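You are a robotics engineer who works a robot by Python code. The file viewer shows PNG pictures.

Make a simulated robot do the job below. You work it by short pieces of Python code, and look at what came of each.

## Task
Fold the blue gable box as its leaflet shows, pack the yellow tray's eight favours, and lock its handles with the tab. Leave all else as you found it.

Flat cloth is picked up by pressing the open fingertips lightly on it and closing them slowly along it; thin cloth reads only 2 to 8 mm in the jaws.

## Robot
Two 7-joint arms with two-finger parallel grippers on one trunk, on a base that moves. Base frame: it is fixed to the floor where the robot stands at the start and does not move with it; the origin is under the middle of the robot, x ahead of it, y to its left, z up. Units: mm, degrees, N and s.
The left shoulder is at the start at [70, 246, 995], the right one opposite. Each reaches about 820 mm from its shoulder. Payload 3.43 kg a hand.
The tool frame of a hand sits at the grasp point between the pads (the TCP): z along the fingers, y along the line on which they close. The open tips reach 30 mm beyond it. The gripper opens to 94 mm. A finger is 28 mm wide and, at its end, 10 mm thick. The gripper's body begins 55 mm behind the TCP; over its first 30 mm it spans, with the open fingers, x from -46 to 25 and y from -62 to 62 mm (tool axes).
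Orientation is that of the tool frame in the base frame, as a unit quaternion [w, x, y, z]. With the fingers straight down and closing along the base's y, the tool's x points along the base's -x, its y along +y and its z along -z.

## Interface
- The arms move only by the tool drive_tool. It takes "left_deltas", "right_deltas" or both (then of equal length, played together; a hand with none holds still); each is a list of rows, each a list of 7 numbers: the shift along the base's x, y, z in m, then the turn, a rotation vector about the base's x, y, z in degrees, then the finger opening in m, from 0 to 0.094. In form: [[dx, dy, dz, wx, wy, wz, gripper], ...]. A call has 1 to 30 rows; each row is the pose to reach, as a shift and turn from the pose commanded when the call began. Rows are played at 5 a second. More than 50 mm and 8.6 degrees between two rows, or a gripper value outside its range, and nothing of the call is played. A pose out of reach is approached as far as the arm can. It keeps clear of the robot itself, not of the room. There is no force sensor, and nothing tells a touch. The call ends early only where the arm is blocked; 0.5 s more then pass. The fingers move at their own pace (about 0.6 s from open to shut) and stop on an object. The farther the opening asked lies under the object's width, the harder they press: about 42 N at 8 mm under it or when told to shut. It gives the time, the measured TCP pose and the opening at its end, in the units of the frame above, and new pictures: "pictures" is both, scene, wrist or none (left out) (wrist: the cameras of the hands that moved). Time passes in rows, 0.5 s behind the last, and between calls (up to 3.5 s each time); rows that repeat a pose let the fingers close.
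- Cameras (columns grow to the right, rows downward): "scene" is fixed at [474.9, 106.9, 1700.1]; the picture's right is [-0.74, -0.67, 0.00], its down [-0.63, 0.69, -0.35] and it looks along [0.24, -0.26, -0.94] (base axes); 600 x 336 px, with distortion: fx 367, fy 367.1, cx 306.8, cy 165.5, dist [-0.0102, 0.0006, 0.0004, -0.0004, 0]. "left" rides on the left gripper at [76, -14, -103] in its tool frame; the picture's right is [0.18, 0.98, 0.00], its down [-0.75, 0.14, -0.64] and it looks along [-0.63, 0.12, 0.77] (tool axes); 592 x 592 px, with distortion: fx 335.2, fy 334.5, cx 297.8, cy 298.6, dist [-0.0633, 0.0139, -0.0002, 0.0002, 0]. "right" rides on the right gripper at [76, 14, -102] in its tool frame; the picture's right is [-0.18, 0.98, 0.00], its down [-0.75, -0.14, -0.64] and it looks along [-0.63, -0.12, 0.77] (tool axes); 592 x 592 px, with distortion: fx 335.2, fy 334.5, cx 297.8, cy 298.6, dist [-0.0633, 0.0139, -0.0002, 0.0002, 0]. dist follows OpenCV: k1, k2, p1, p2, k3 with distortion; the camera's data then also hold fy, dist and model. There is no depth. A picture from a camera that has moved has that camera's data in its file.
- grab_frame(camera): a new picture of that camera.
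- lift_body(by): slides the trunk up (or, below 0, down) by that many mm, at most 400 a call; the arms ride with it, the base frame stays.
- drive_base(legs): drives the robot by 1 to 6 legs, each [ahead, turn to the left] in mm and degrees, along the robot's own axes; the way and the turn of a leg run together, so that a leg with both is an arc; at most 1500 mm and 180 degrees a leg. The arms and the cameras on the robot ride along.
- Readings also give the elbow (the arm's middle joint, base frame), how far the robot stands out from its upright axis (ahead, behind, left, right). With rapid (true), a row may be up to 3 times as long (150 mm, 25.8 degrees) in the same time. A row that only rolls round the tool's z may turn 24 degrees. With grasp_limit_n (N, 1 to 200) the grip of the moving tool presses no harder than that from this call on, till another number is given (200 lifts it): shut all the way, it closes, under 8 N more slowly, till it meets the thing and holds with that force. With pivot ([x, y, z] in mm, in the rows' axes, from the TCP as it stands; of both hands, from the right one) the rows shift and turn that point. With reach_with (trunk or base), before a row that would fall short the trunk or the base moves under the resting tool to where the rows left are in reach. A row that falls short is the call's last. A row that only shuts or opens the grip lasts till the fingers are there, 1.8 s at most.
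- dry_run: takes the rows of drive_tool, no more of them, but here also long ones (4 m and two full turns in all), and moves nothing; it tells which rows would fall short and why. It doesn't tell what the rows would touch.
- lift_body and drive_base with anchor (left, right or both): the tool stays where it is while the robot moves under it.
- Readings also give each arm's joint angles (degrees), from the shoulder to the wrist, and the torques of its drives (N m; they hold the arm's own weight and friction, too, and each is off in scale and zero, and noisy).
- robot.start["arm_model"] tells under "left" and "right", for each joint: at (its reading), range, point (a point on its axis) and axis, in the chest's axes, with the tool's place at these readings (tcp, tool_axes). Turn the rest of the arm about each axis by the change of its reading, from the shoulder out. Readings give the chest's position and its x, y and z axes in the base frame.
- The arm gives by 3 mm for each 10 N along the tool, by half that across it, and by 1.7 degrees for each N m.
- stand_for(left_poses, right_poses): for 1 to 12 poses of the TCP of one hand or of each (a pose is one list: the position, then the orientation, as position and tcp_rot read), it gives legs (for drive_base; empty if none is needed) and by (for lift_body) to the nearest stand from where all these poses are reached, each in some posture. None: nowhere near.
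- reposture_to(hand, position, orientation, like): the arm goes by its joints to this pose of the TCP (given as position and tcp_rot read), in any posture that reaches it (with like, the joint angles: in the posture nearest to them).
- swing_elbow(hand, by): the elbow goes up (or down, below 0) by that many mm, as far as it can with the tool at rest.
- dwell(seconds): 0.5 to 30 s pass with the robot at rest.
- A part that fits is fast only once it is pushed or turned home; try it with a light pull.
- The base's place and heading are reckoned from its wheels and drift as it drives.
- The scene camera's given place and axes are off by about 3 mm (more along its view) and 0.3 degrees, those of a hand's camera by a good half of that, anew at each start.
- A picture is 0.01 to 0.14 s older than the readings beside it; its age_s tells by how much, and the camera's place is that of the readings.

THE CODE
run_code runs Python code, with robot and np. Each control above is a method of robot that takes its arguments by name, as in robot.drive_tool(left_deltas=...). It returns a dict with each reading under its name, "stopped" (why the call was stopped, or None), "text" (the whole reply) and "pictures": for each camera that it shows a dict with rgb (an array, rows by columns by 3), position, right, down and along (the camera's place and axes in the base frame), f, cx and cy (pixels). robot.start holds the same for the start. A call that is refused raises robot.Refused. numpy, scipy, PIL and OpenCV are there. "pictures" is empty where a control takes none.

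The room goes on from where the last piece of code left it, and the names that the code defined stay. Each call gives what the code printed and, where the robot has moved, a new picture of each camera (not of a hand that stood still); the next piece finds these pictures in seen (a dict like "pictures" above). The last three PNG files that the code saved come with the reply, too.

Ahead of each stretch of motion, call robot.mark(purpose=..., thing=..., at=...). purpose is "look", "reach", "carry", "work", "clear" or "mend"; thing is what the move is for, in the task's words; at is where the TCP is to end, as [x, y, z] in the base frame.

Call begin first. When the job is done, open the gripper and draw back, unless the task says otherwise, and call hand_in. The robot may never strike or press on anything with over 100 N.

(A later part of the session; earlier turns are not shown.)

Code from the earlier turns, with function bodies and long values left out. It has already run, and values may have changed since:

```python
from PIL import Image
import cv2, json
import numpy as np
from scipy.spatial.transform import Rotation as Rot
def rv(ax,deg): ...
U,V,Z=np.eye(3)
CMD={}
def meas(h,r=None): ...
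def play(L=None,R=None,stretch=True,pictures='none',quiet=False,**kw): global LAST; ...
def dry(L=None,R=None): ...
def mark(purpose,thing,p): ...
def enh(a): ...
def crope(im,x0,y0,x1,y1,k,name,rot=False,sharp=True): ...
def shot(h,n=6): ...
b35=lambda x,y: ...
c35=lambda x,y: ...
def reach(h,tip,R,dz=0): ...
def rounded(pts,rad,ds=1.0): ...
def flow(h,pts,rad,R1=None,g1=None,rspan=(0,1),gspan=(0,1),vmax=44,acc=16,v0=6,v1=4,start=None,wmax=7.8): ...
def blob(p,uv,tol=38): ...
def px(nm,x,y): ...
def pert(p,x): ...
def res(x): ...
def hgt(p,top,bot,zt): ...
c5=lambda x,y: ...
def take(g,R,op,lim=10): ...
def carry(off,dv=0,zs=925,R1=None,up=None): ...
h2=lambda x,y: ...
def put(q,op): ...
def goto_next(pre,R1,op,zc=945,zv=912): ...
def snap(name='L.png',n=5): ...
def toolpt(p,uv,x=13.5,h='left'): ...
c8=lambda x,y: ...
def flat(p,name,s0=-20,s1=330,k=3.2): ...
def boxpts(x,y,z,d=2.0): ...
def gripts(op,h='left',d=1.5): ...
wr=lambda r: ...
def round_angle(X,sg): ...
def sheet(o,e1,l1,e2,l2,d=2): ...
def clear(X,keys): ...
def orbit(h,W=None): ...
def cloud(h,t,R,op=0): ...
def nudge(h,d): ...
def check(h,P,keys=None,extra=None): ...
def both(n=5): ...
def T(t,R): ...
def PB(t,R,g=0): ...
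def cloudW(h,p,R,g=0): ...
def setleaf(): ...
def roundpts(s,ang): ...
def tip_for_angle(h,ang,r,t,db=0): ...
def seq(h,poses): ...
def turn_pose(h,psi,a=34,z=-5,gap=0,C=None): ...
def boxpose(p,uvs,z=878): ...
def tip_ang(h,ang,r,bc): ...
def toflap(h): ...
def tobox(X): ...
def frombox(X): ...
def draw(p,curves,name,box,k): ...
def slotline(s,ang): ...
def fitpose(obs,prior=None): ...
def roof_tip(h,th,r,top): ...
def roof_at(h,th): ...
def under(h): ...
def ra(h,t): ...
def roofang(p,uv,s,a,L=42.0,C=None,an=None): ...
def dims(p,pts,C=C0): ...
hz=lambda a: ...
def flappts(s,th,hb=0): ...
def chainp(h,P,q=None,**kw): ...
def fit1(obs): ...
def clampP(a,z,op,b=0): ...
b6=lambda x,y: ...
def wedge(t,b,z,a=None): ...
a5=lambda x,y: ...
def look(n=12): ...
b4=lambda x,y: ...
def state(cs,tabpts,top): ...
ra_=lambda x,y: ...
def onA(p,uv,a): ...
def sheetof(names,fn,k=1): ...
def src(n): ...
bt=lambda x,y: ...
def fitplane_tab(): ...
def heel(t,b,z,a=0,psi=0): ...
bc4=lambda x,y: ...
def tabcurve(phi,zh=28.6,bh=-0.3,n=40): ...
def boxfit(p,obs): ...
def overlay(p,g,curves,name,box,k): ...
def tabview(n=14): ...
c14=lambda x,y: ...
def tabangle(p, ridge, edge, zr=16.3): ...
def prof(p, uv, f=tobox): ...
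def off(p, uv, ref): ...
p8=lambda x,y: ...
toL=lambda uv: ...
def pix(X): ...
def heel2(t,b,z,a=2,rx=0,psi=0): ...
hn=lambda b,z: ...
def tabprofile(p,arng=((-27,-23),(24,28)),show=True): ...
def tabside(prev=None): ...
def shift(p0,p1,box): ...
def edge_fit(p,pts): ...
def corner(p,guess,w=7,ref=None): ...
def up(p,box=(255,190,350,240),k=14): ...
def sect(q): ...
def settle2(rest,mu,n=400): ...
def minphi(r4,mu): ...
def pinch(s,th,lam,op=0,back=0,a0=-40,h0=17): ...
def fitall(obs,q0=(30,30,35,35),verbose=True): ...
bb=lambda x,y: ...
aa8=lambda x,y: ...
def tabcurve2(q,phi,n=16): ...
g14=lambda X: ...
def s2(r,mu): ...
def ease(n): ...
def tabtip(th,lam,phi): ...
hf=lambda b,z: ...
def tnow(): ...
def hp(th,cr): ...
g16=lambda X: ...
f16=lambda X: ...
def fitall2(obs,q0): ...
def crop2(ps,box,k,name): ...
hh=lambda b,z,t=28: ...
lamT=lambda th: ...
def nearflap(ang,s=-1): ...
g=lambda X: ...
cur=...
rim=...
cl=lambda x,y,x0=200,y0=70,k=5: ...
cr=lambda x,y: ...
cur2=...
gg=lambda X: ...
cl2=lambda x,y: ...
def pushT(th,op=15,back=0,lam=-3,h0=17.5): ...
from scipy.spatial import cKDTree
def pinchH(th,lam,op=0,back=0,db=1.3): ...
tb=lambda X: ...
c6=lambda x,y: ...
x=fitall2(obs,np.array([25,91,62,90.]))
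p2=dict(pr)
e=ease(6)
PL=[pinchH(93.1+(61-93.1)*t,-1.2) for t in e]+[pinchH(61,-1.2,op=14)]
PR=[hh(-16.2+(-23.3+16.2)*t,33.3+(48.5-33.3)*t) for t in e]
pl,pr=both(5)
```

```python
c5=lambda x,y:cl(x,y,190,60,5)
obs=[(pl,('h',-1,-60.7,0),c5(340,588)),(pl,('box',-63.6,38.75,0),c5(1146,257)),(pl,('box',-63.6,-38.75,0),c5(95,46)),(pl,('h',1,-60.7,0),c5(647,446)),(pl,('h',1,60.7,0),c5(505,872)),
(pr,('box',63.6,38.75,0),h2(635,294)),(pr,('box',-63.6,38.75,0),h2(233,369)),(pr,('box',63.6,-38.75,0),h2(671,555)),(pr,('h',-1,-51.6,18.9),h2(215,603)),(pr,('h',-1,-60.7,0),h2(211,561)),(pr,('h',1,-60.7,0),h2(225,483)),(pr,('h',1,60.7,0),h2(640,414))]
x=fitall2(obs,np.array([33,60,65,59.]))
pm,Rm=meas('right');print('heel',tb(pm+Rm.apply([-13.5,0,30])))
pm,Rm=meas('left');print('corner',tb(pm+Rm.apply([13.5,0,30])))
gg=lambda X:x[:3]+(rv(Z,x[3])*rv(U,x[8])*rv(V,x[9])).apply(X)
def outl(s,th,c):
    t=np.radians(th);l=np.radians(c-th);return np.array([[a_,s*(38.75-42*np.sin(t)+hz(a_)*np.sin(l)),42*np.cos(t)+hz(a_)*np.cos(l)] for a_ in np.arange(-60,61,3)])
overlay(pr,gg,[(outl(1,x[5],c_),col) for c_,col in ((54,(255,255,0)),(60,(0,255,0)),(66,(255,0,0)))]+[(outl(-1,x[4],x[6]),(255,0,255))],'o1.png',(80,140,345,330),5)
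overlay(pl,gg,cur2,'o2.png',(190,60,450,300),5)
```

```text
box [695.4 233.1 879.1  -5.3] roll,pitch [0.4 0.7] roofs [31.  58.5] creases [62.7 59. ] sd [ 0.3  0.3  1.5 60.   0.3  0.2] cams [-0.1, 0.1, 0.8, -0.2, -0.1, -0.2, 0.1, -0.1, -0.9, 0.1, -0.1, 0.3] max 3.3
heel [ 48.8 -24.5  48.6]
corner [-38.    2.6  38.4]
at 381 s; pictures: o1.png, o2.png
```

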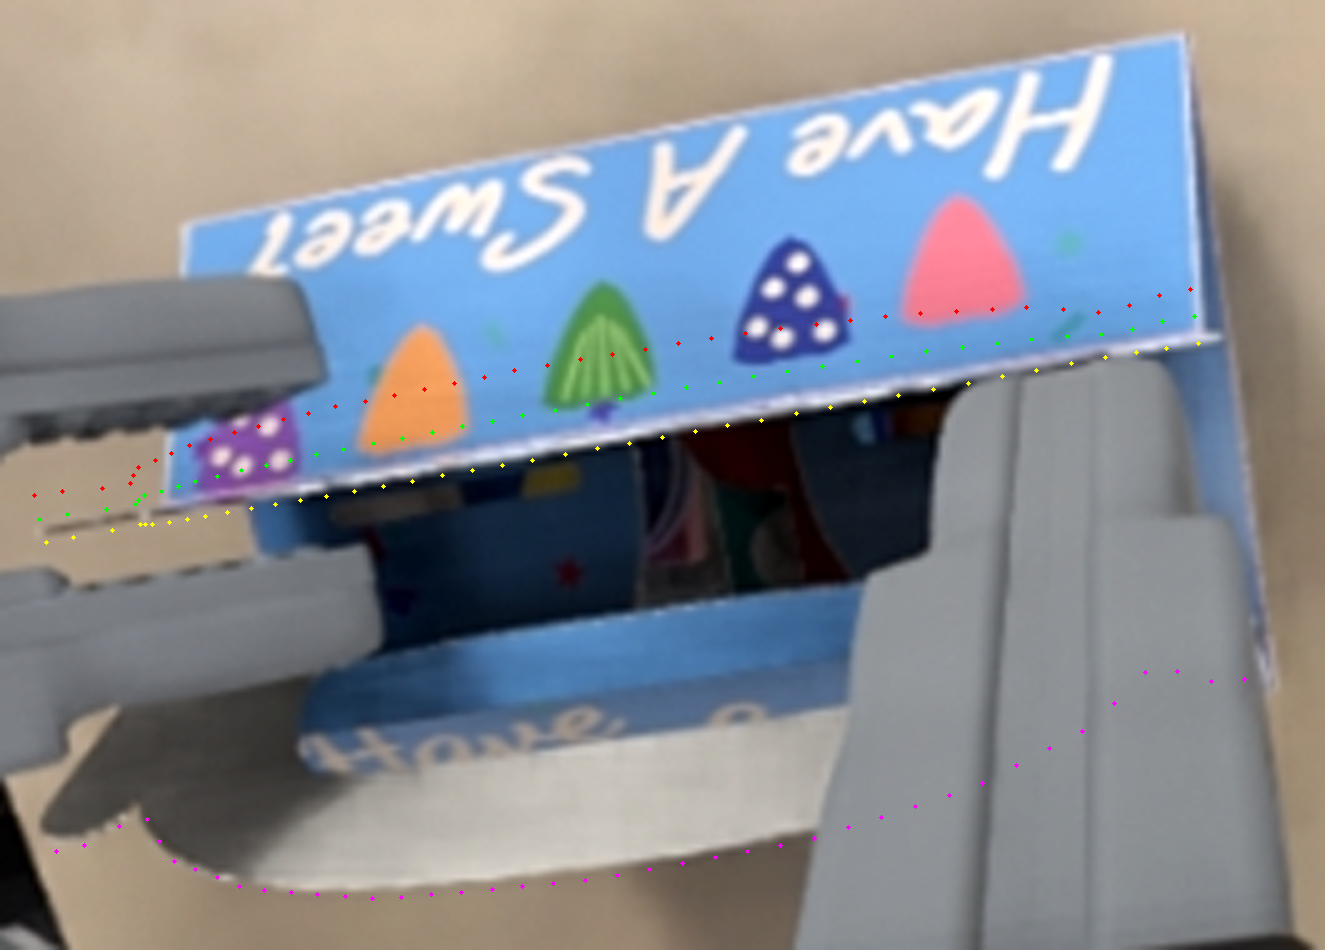

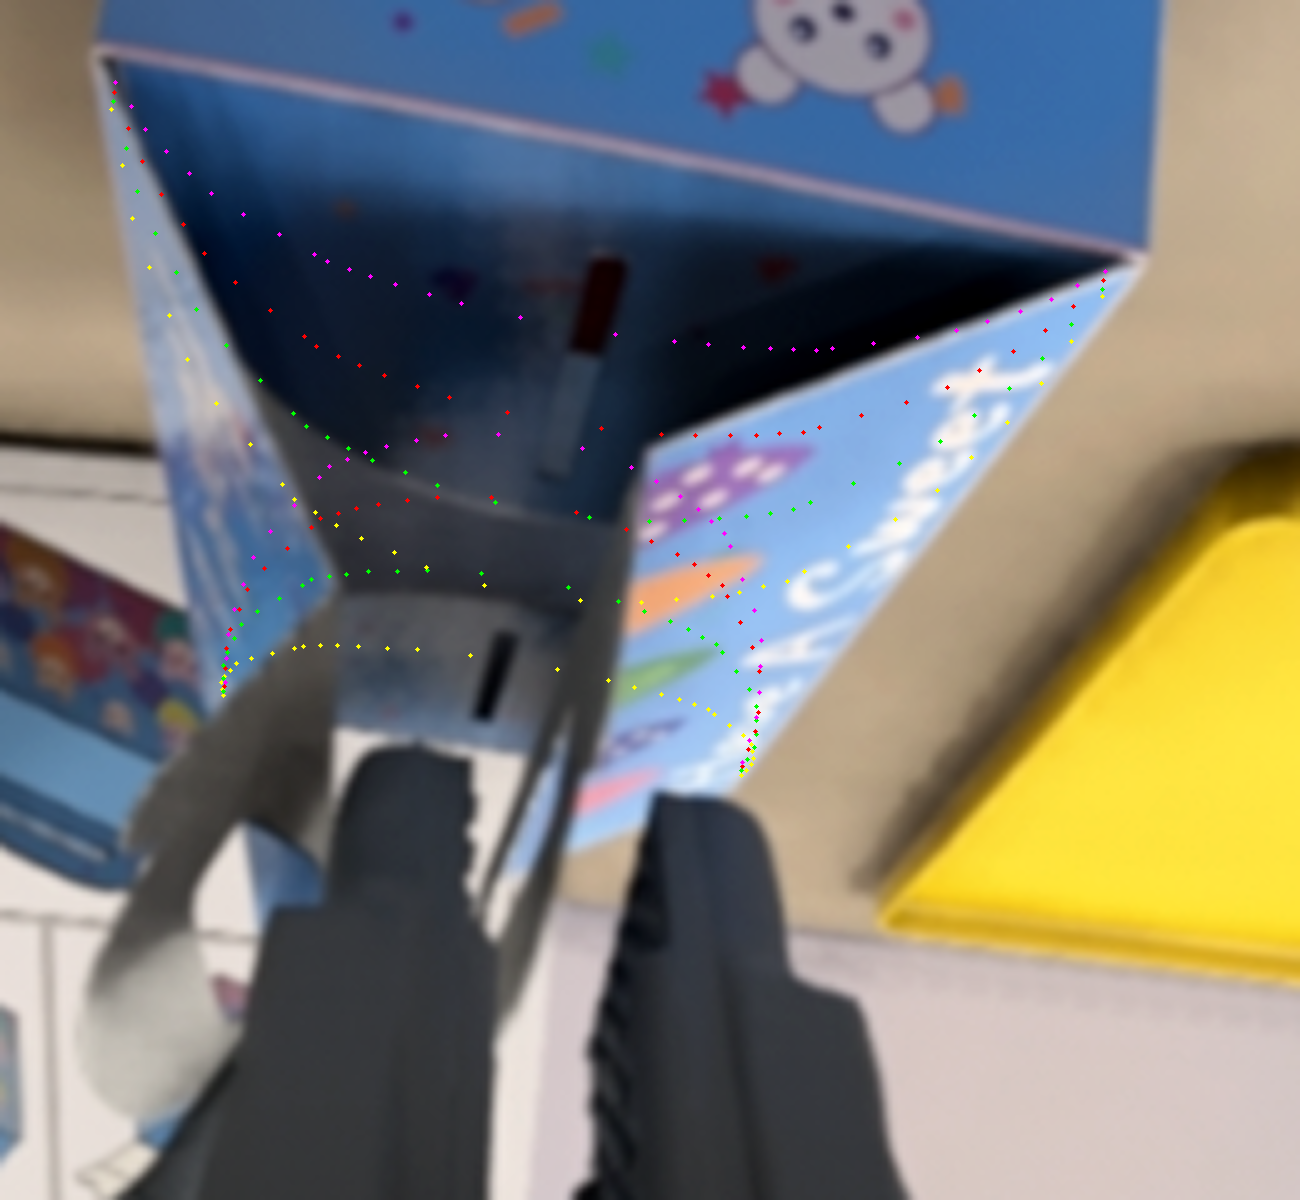

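```python
pC=clampP(-64,60,24,b=0.5)
PL=[(CMD['left'][0]+(pC[0]-CMD['left'][0])*t,Rot.from_rotvec((pC[1]*CMD['left'][1].inv()).as_rotvec()*t)*CMD['left'][1],14+10*t*t) for t in ease(4)]
dry(L=PL)
mark('clear','blue gable box: handle with the hole',pC[0])
play(L=PL)
pl,pr=both(5)
crope(pl['rgb'],200,30,420,240,6,'cL.png')
```

```text
left 4 every row is in reach
t 382.0 chest z 1256.7
left at [622.5 239.9 970. ] err [ 0.3 -0.9  0.3] rot err [ 0.2  0.2 -0.5] w 24.1 q [66.2, 22.3, 83.4, 116.4, -15.3, 106.1, -121.0]
at 382 s; pictures: scene, left, L.png, R.png, cL.png
```

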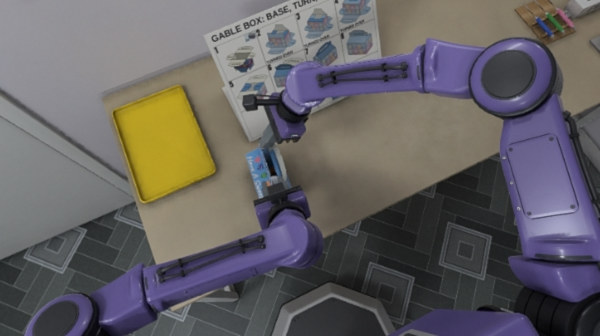

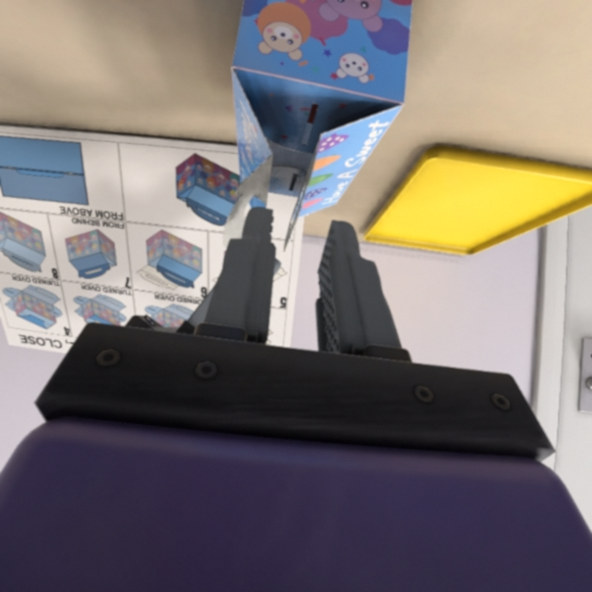

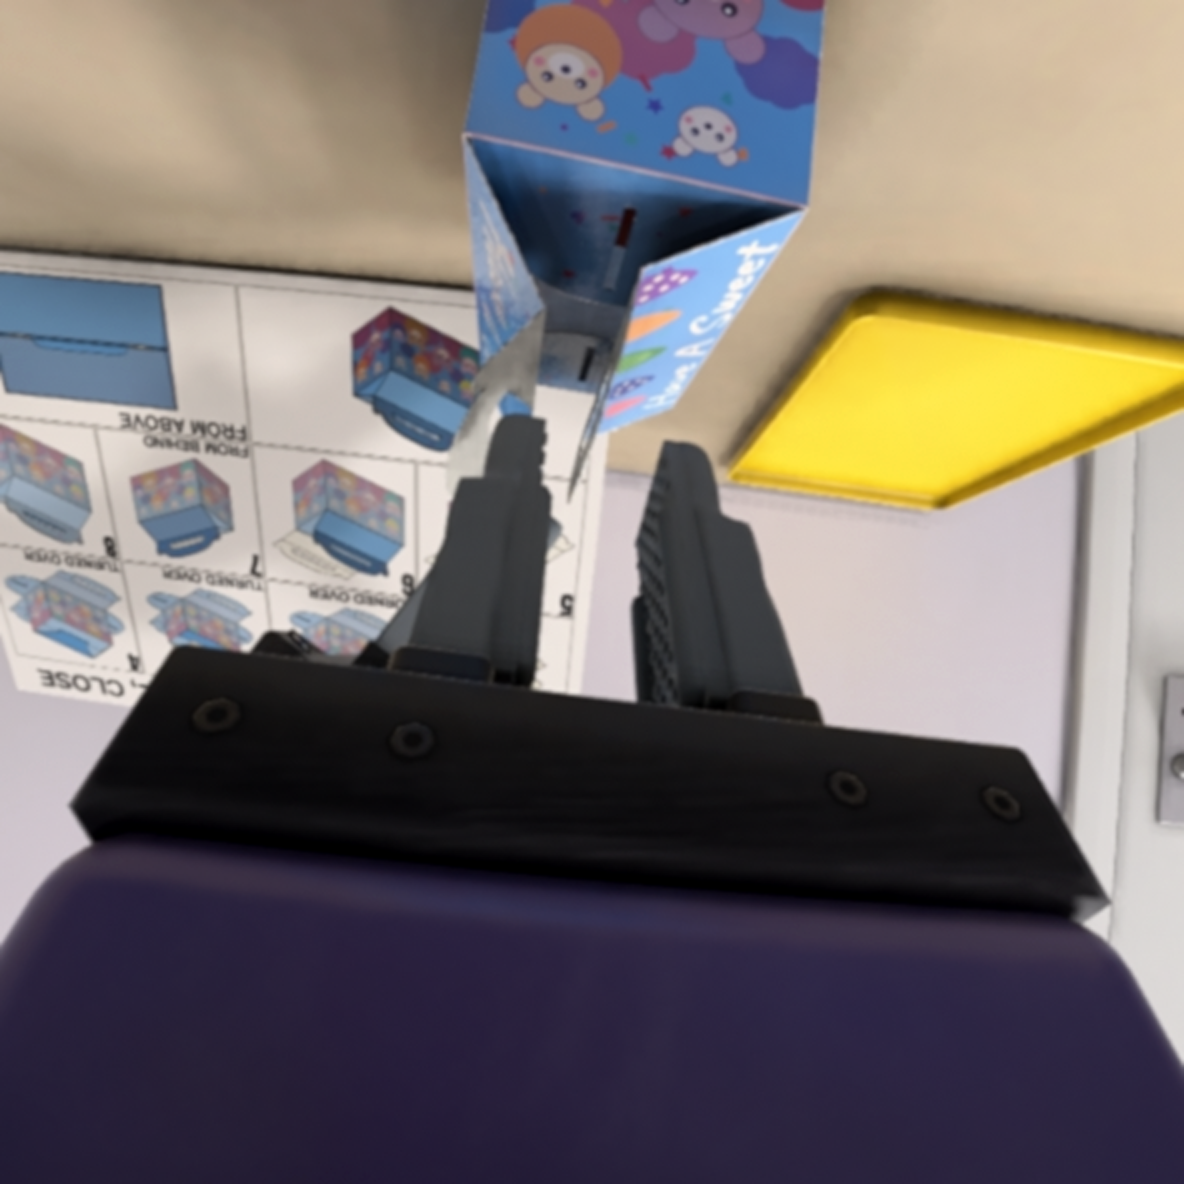

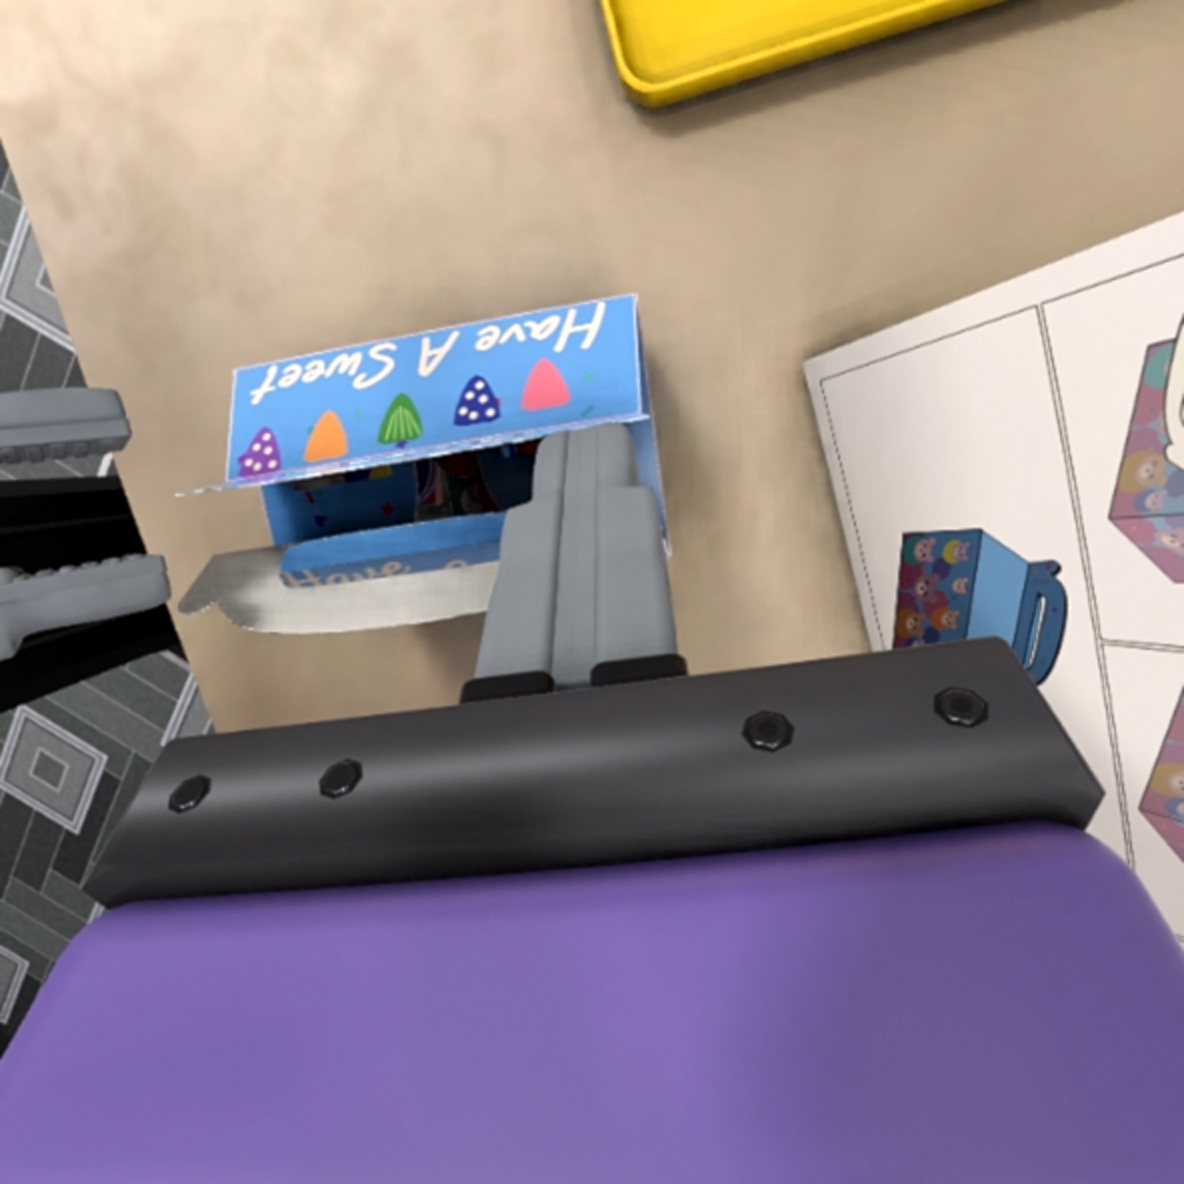

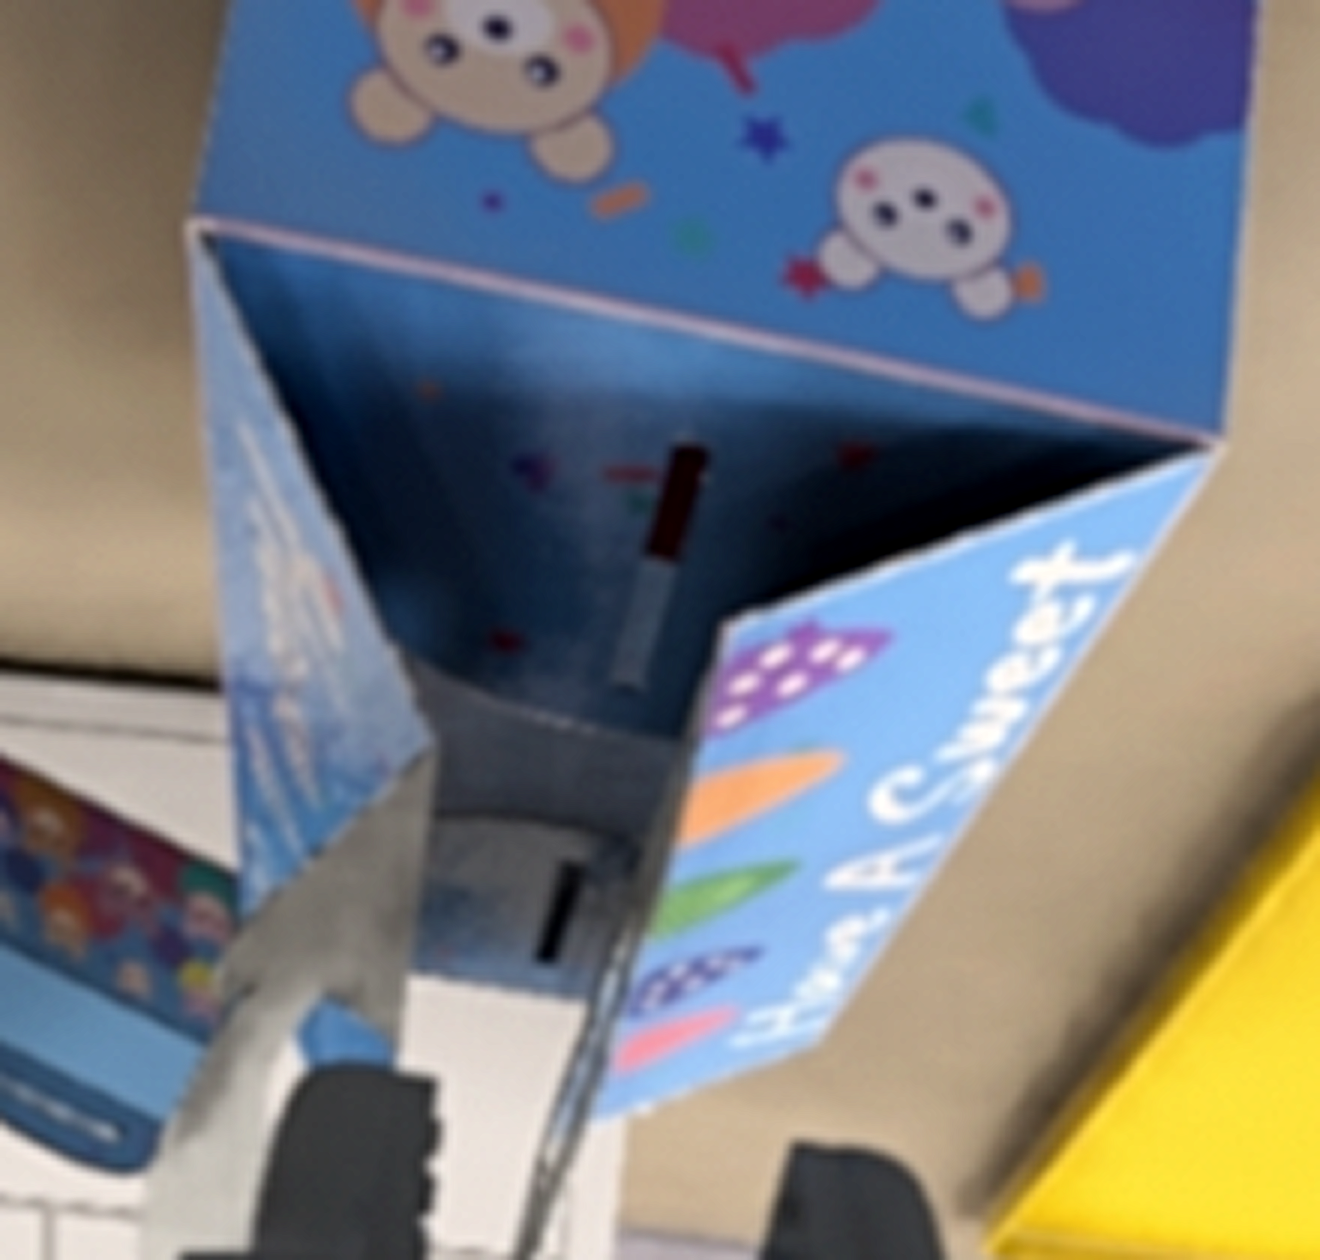

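```python
PR=[hh(b_,z_) for b_,z_ in ((-21.8,49.7),(-18.5,51.7),(-14.5,53.3),(-10.5,54),(-7.5,54),(-6,54))]
dry(R=PR)
mark('work','blue gable box: let the tab roof come in',PR[-1][0])
play(R=PR)
pl,pr=both(5)
crope(pl['rgb'],200,50,420,260,6,'cL.png')
```

```text
right 6 every row is in reach
t 383.6 chest z 1256.7
right at [745.6 219.  964.9] err [ 0.7 -0.5 -0.7] rot err [0.3 0.  0.2] w 0.1 q [107.0, 17.1, 42.5, 79.5, -19.5, -41.2, 129.3]
at 384 s; pictures: scene, right, L.png, R.png, cL.png
```

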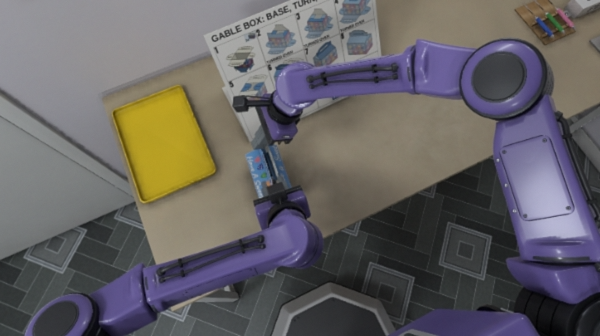

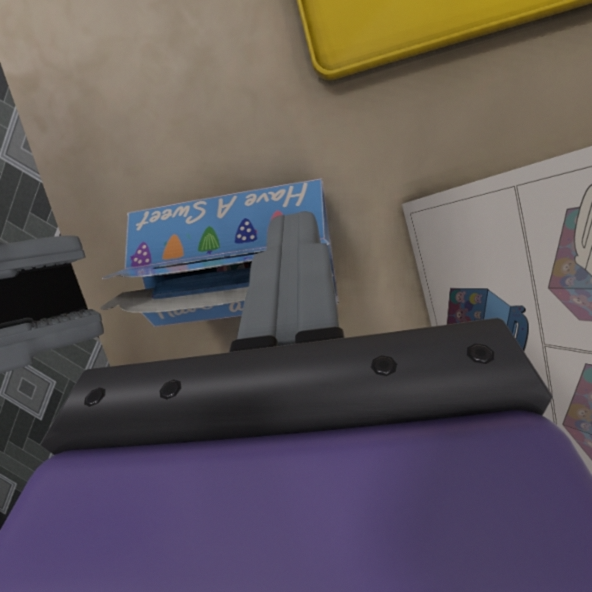

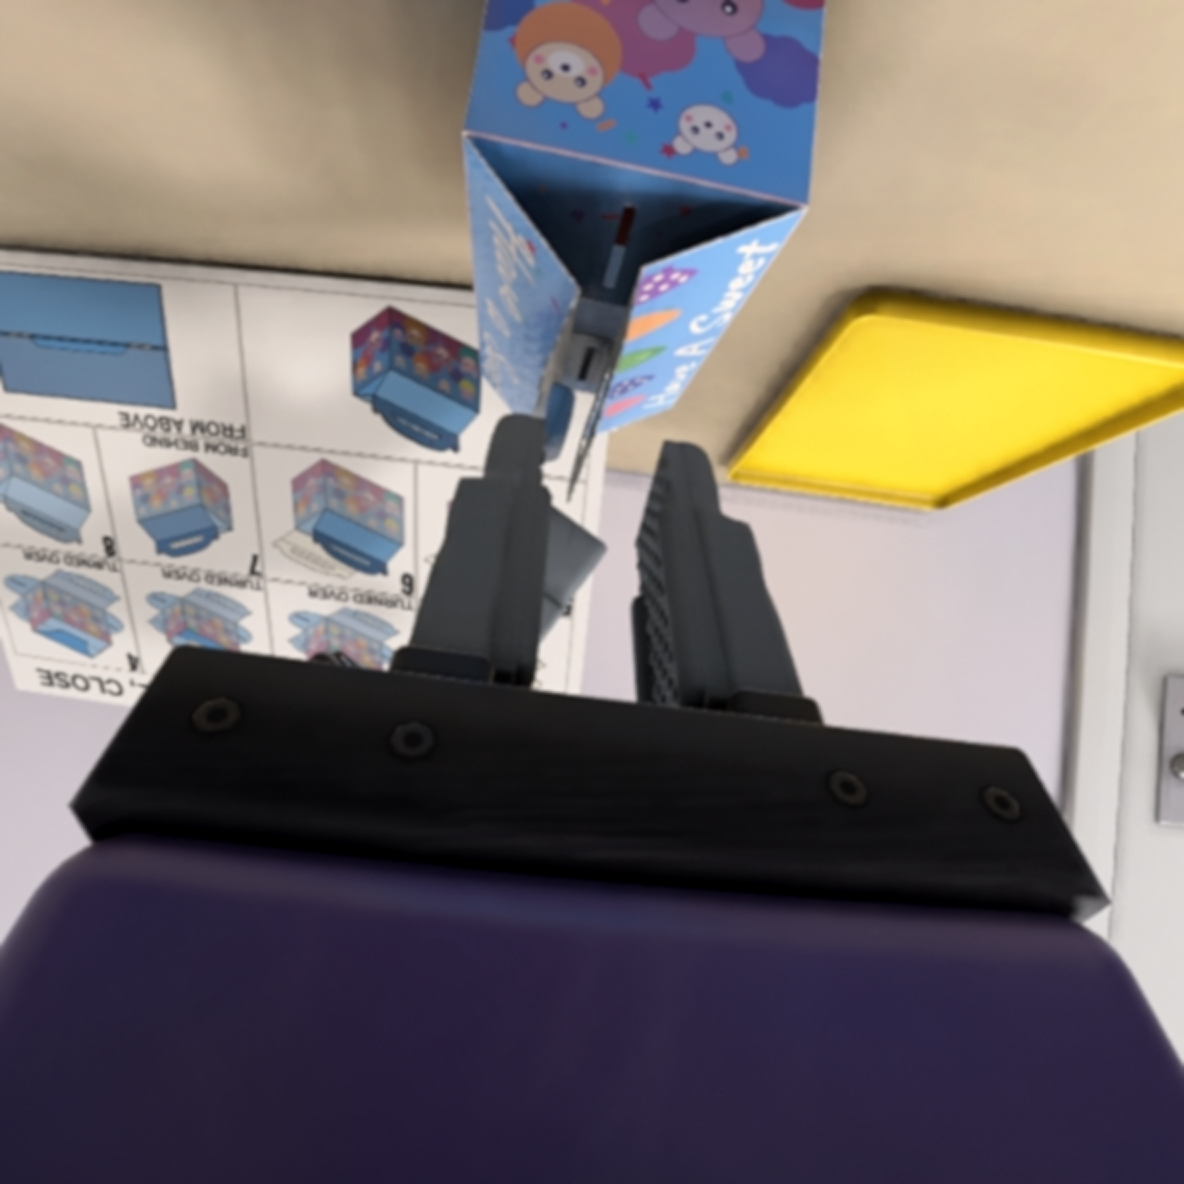

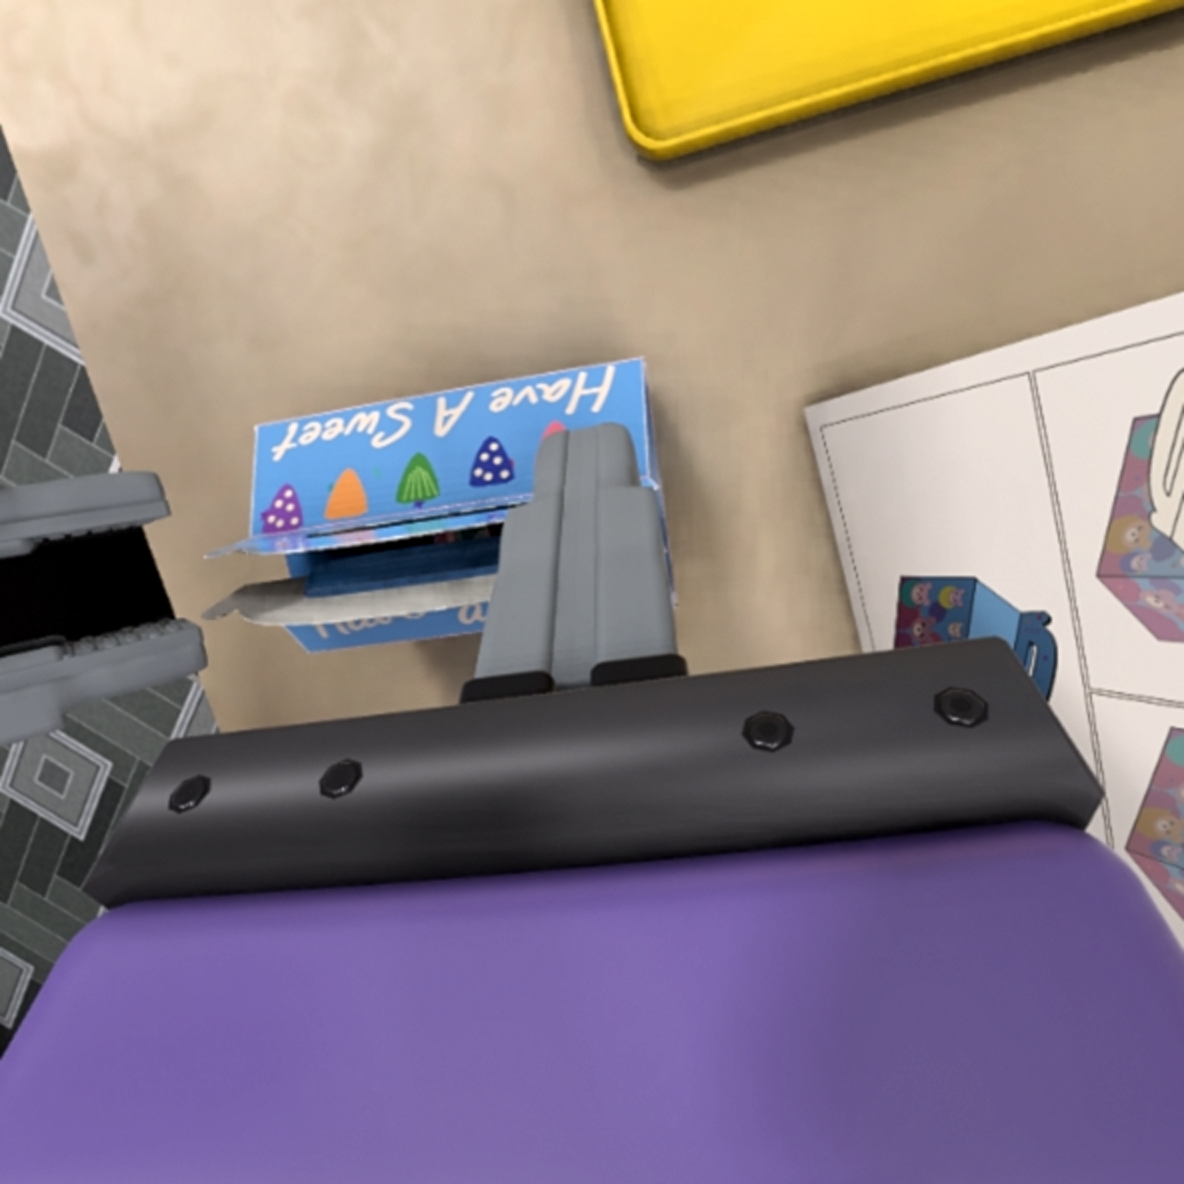

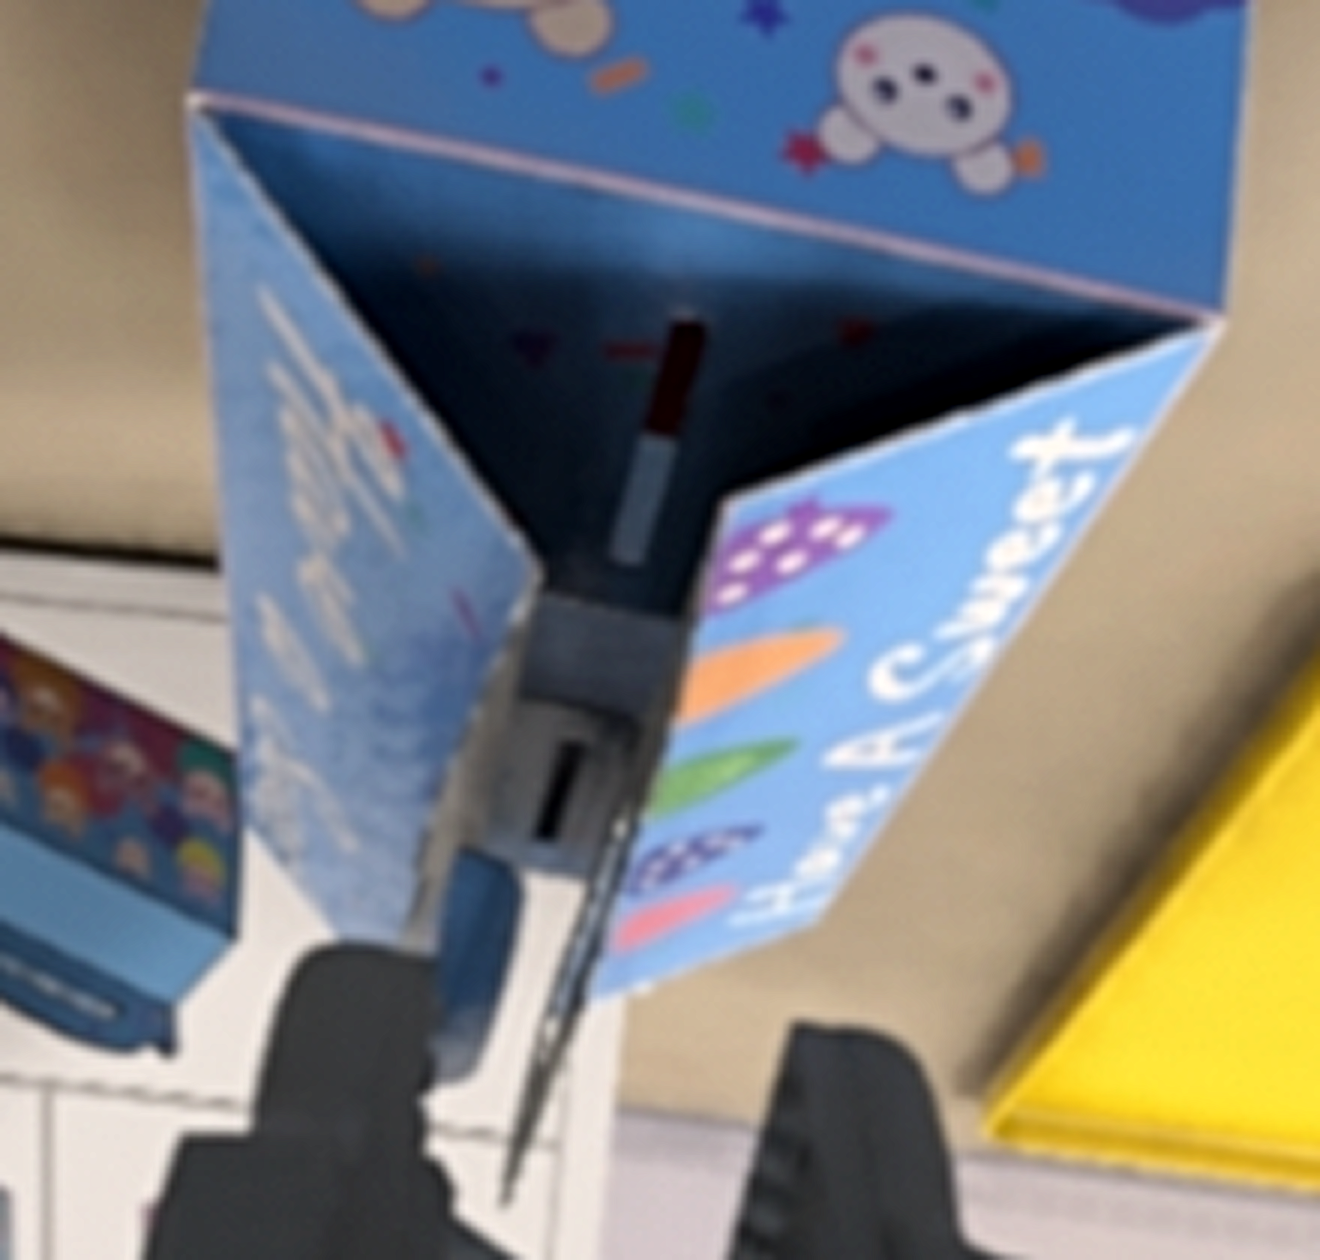

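```python
c7=lambda x,y:cl(x,y,200,50,6)
obs=[(pl,('h',-1,-60.7,0),c7(541,574)),(pl,('box',-63.6,38.75,0),c7(1224,318)),(pl,('box',-63.6,-38.75,0),c7(190,95)),(pl,('h',1,-60.7,0),c7(726,500)),(pl,('box',63.6,38.75,0),c7(820,920)),(pl,('box',63.6,-38.75,0),c7(243,822)),
(pr,('box',63.6,38.75,0),h2(643,357)),(pr,('box',-63.6,38.75,0),h2(255,426)),(pr,('box',63.6,-38.75,0),h2(678,604)),(pr,('box',-63.6,-38.75,0),h2(308,654)),(pr,('h',-1,-51.6,18.9),h2(238,610)),(pr,('h',-1,-60.7,0),h2(244,587)),(pr,('h',1,-60.7,0),h2(250,538)),(pr,('h',1,-51.6,18.9),h2(240,549))]
x=fitall2(obs,np.array([46,60,55,56.]))
pm,Rm=meas('right');print('heel',tb(pm+Rm.apply([-13.5,0,30])))
FR=gripts(0.1,'right')[0];FRb=(rv(Z,x[3]).inv().apply(pm+Rm.apply(FR)-x[:3]))
print('gap to tab flap',cKDTree(flappts(-1,x[4],x[6])).query(FRb)[0].min())
gg=lambda X:x[:3]+(rv(Z,x[3])*rv(U,x[8])*rv(V,x[9])).apply(X)
overlay(pr,gg,[(outl(-1,x[4],x[6]),(255,0,255)),(outl(1,x[5],x[7]),(0,255,0))]+[(tabcurve2(x[4:8],ph),c_) for ph,c_ in ((90,(255,255,0)),(120,(255,0,0)))],'o1.png',(90,230,290,340),7)
overlay(pl,gg,[(tabcurve2(x[4:8],ph),c_) for ph,c_ in ((90,(255,255,0)),(105,(0,255,0)),(120,(255,0,0)))],'o2.png',(255,175,315,250),16)
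```

```text
box [696.  233.3 879.5  -5.8] roll,pitch [-0.1 -0. ] roofs [44.1 58.5] creases [57.7 54.7] sd [0.4 0.4 1.5 1.4 0.3 0.2] cams [1.2, -0.6, -0.0, 0.0, 0.1, 0.2, -1.2, 0.6, -0.0, 0.1, 0.0, -0.2] max 2.2
heel [50.7 -7.  52.6]
gap to tab flap 5.127764626976488
at 384 s; pictures: o1.png, o2.png
```

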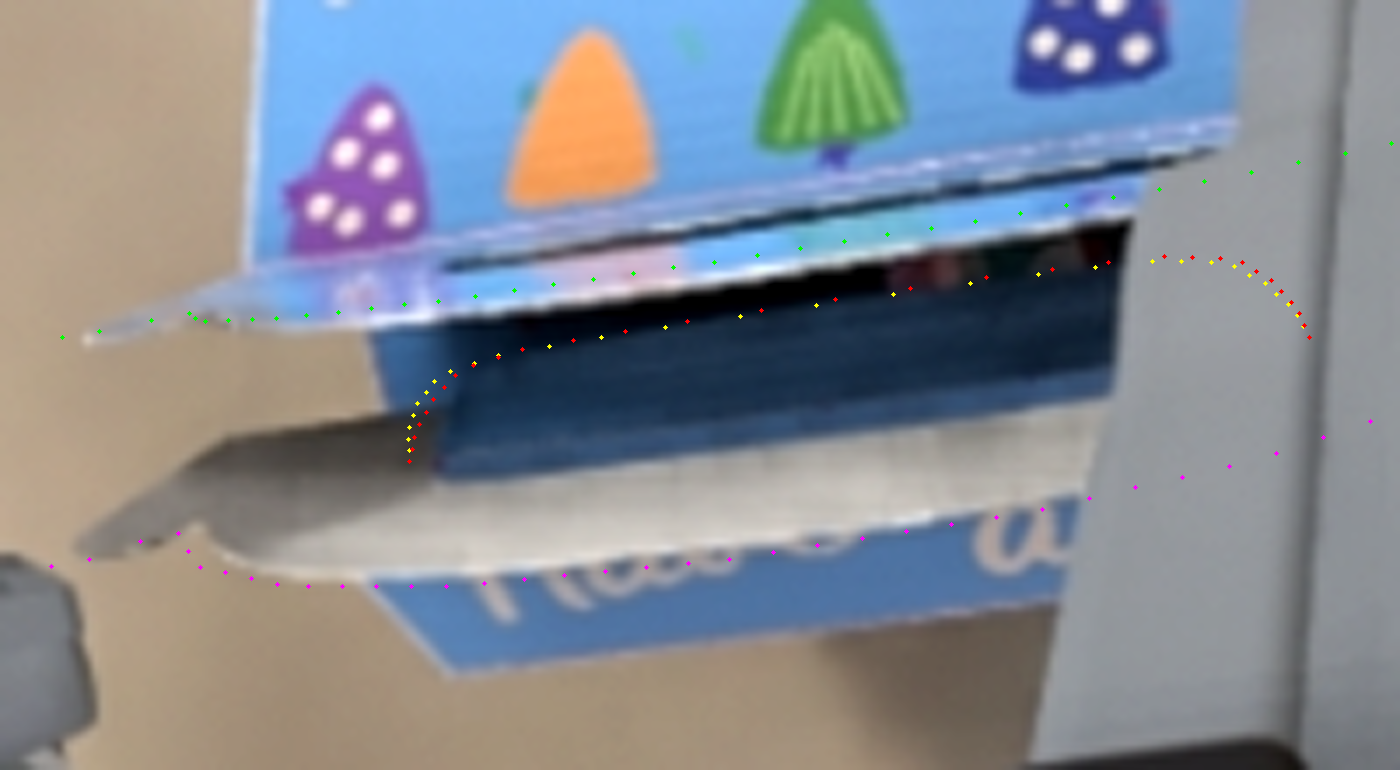

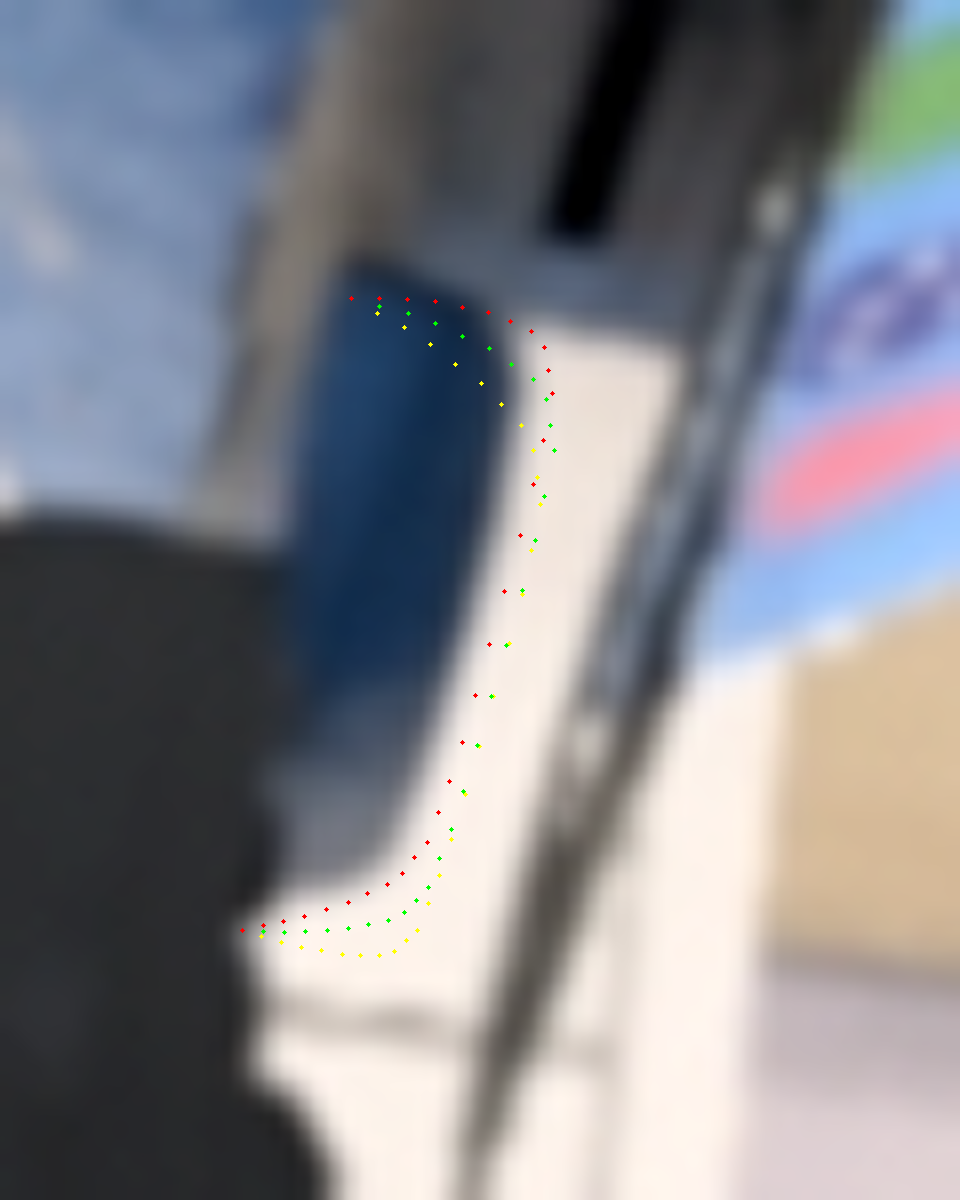

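```python
AC=-57.3;DB=1.3
seq=[(-62,-2,53,29),(-59.5,-4.5,43,31),(AC,-5,33,30),(AC,-6.3,24.5,26),(AC,-7.3,19.3,20),(AC,-6.6,17.9,15.5),(AC,-5,17.5,11.5),(AC,-3.2,17.3,7.5),(AC,-1.5,17.2,3.8),(AC,0,17.2,0),(AC,0,17.2,0)]
PL=[clampP(a_,z_,o_,b=b_+DB) for a_,b_,z_,o_ in seq]
PR=[hh(-5.5+5.5*t,54+18*t) for t in ease(4)]
for p in PL[:5]:
    F,_=cloudW('left',p[0],p[1],p[2]);F=F-[-.9,1.9,0];print(cKDTree(flappts(1,58.5,55)).query(F)[0].min().round(1),cKDTree(flappts(-1,44,57.7)).query(F)[0].min().round(1))
dry(L=PL,R=PR)
mark('work','blue gable box: bring the handles together, tab through the hole',PL[-1][0])
play(L=PL,R=PR,stretch=False)
pl,pr=both(5)
crope(pr['rgb'],120,200,350,340,6,'cR.png')
```

```text
14.5 2.4
9.7 3.6
8.1 3.8
4.2 3.2
0.3 0.6
left 11 every row is in reach
right 4 every row is in reach
t 386.2 chest z 1256.0
left at [629.7 239.3 928.3] err [ 0.8 -1.6  1.4] rot err [ 0.3 -0.  -0.4] w 0.8 q [61.5, 21.5, 81.8, 110.8, -17.7, 100.2, -118.0]
right at [745.1 225.6 983.6] err [-0.4  0.1 -0. ] rot err [0.3 0.  0.2] w 0.1 q [109.3, 16.7, 42.5, 80.4, -18.3, -42.2, 130.6]
at 386 s; pictures: scene, right, left, L.png, R.png, cR.png
```

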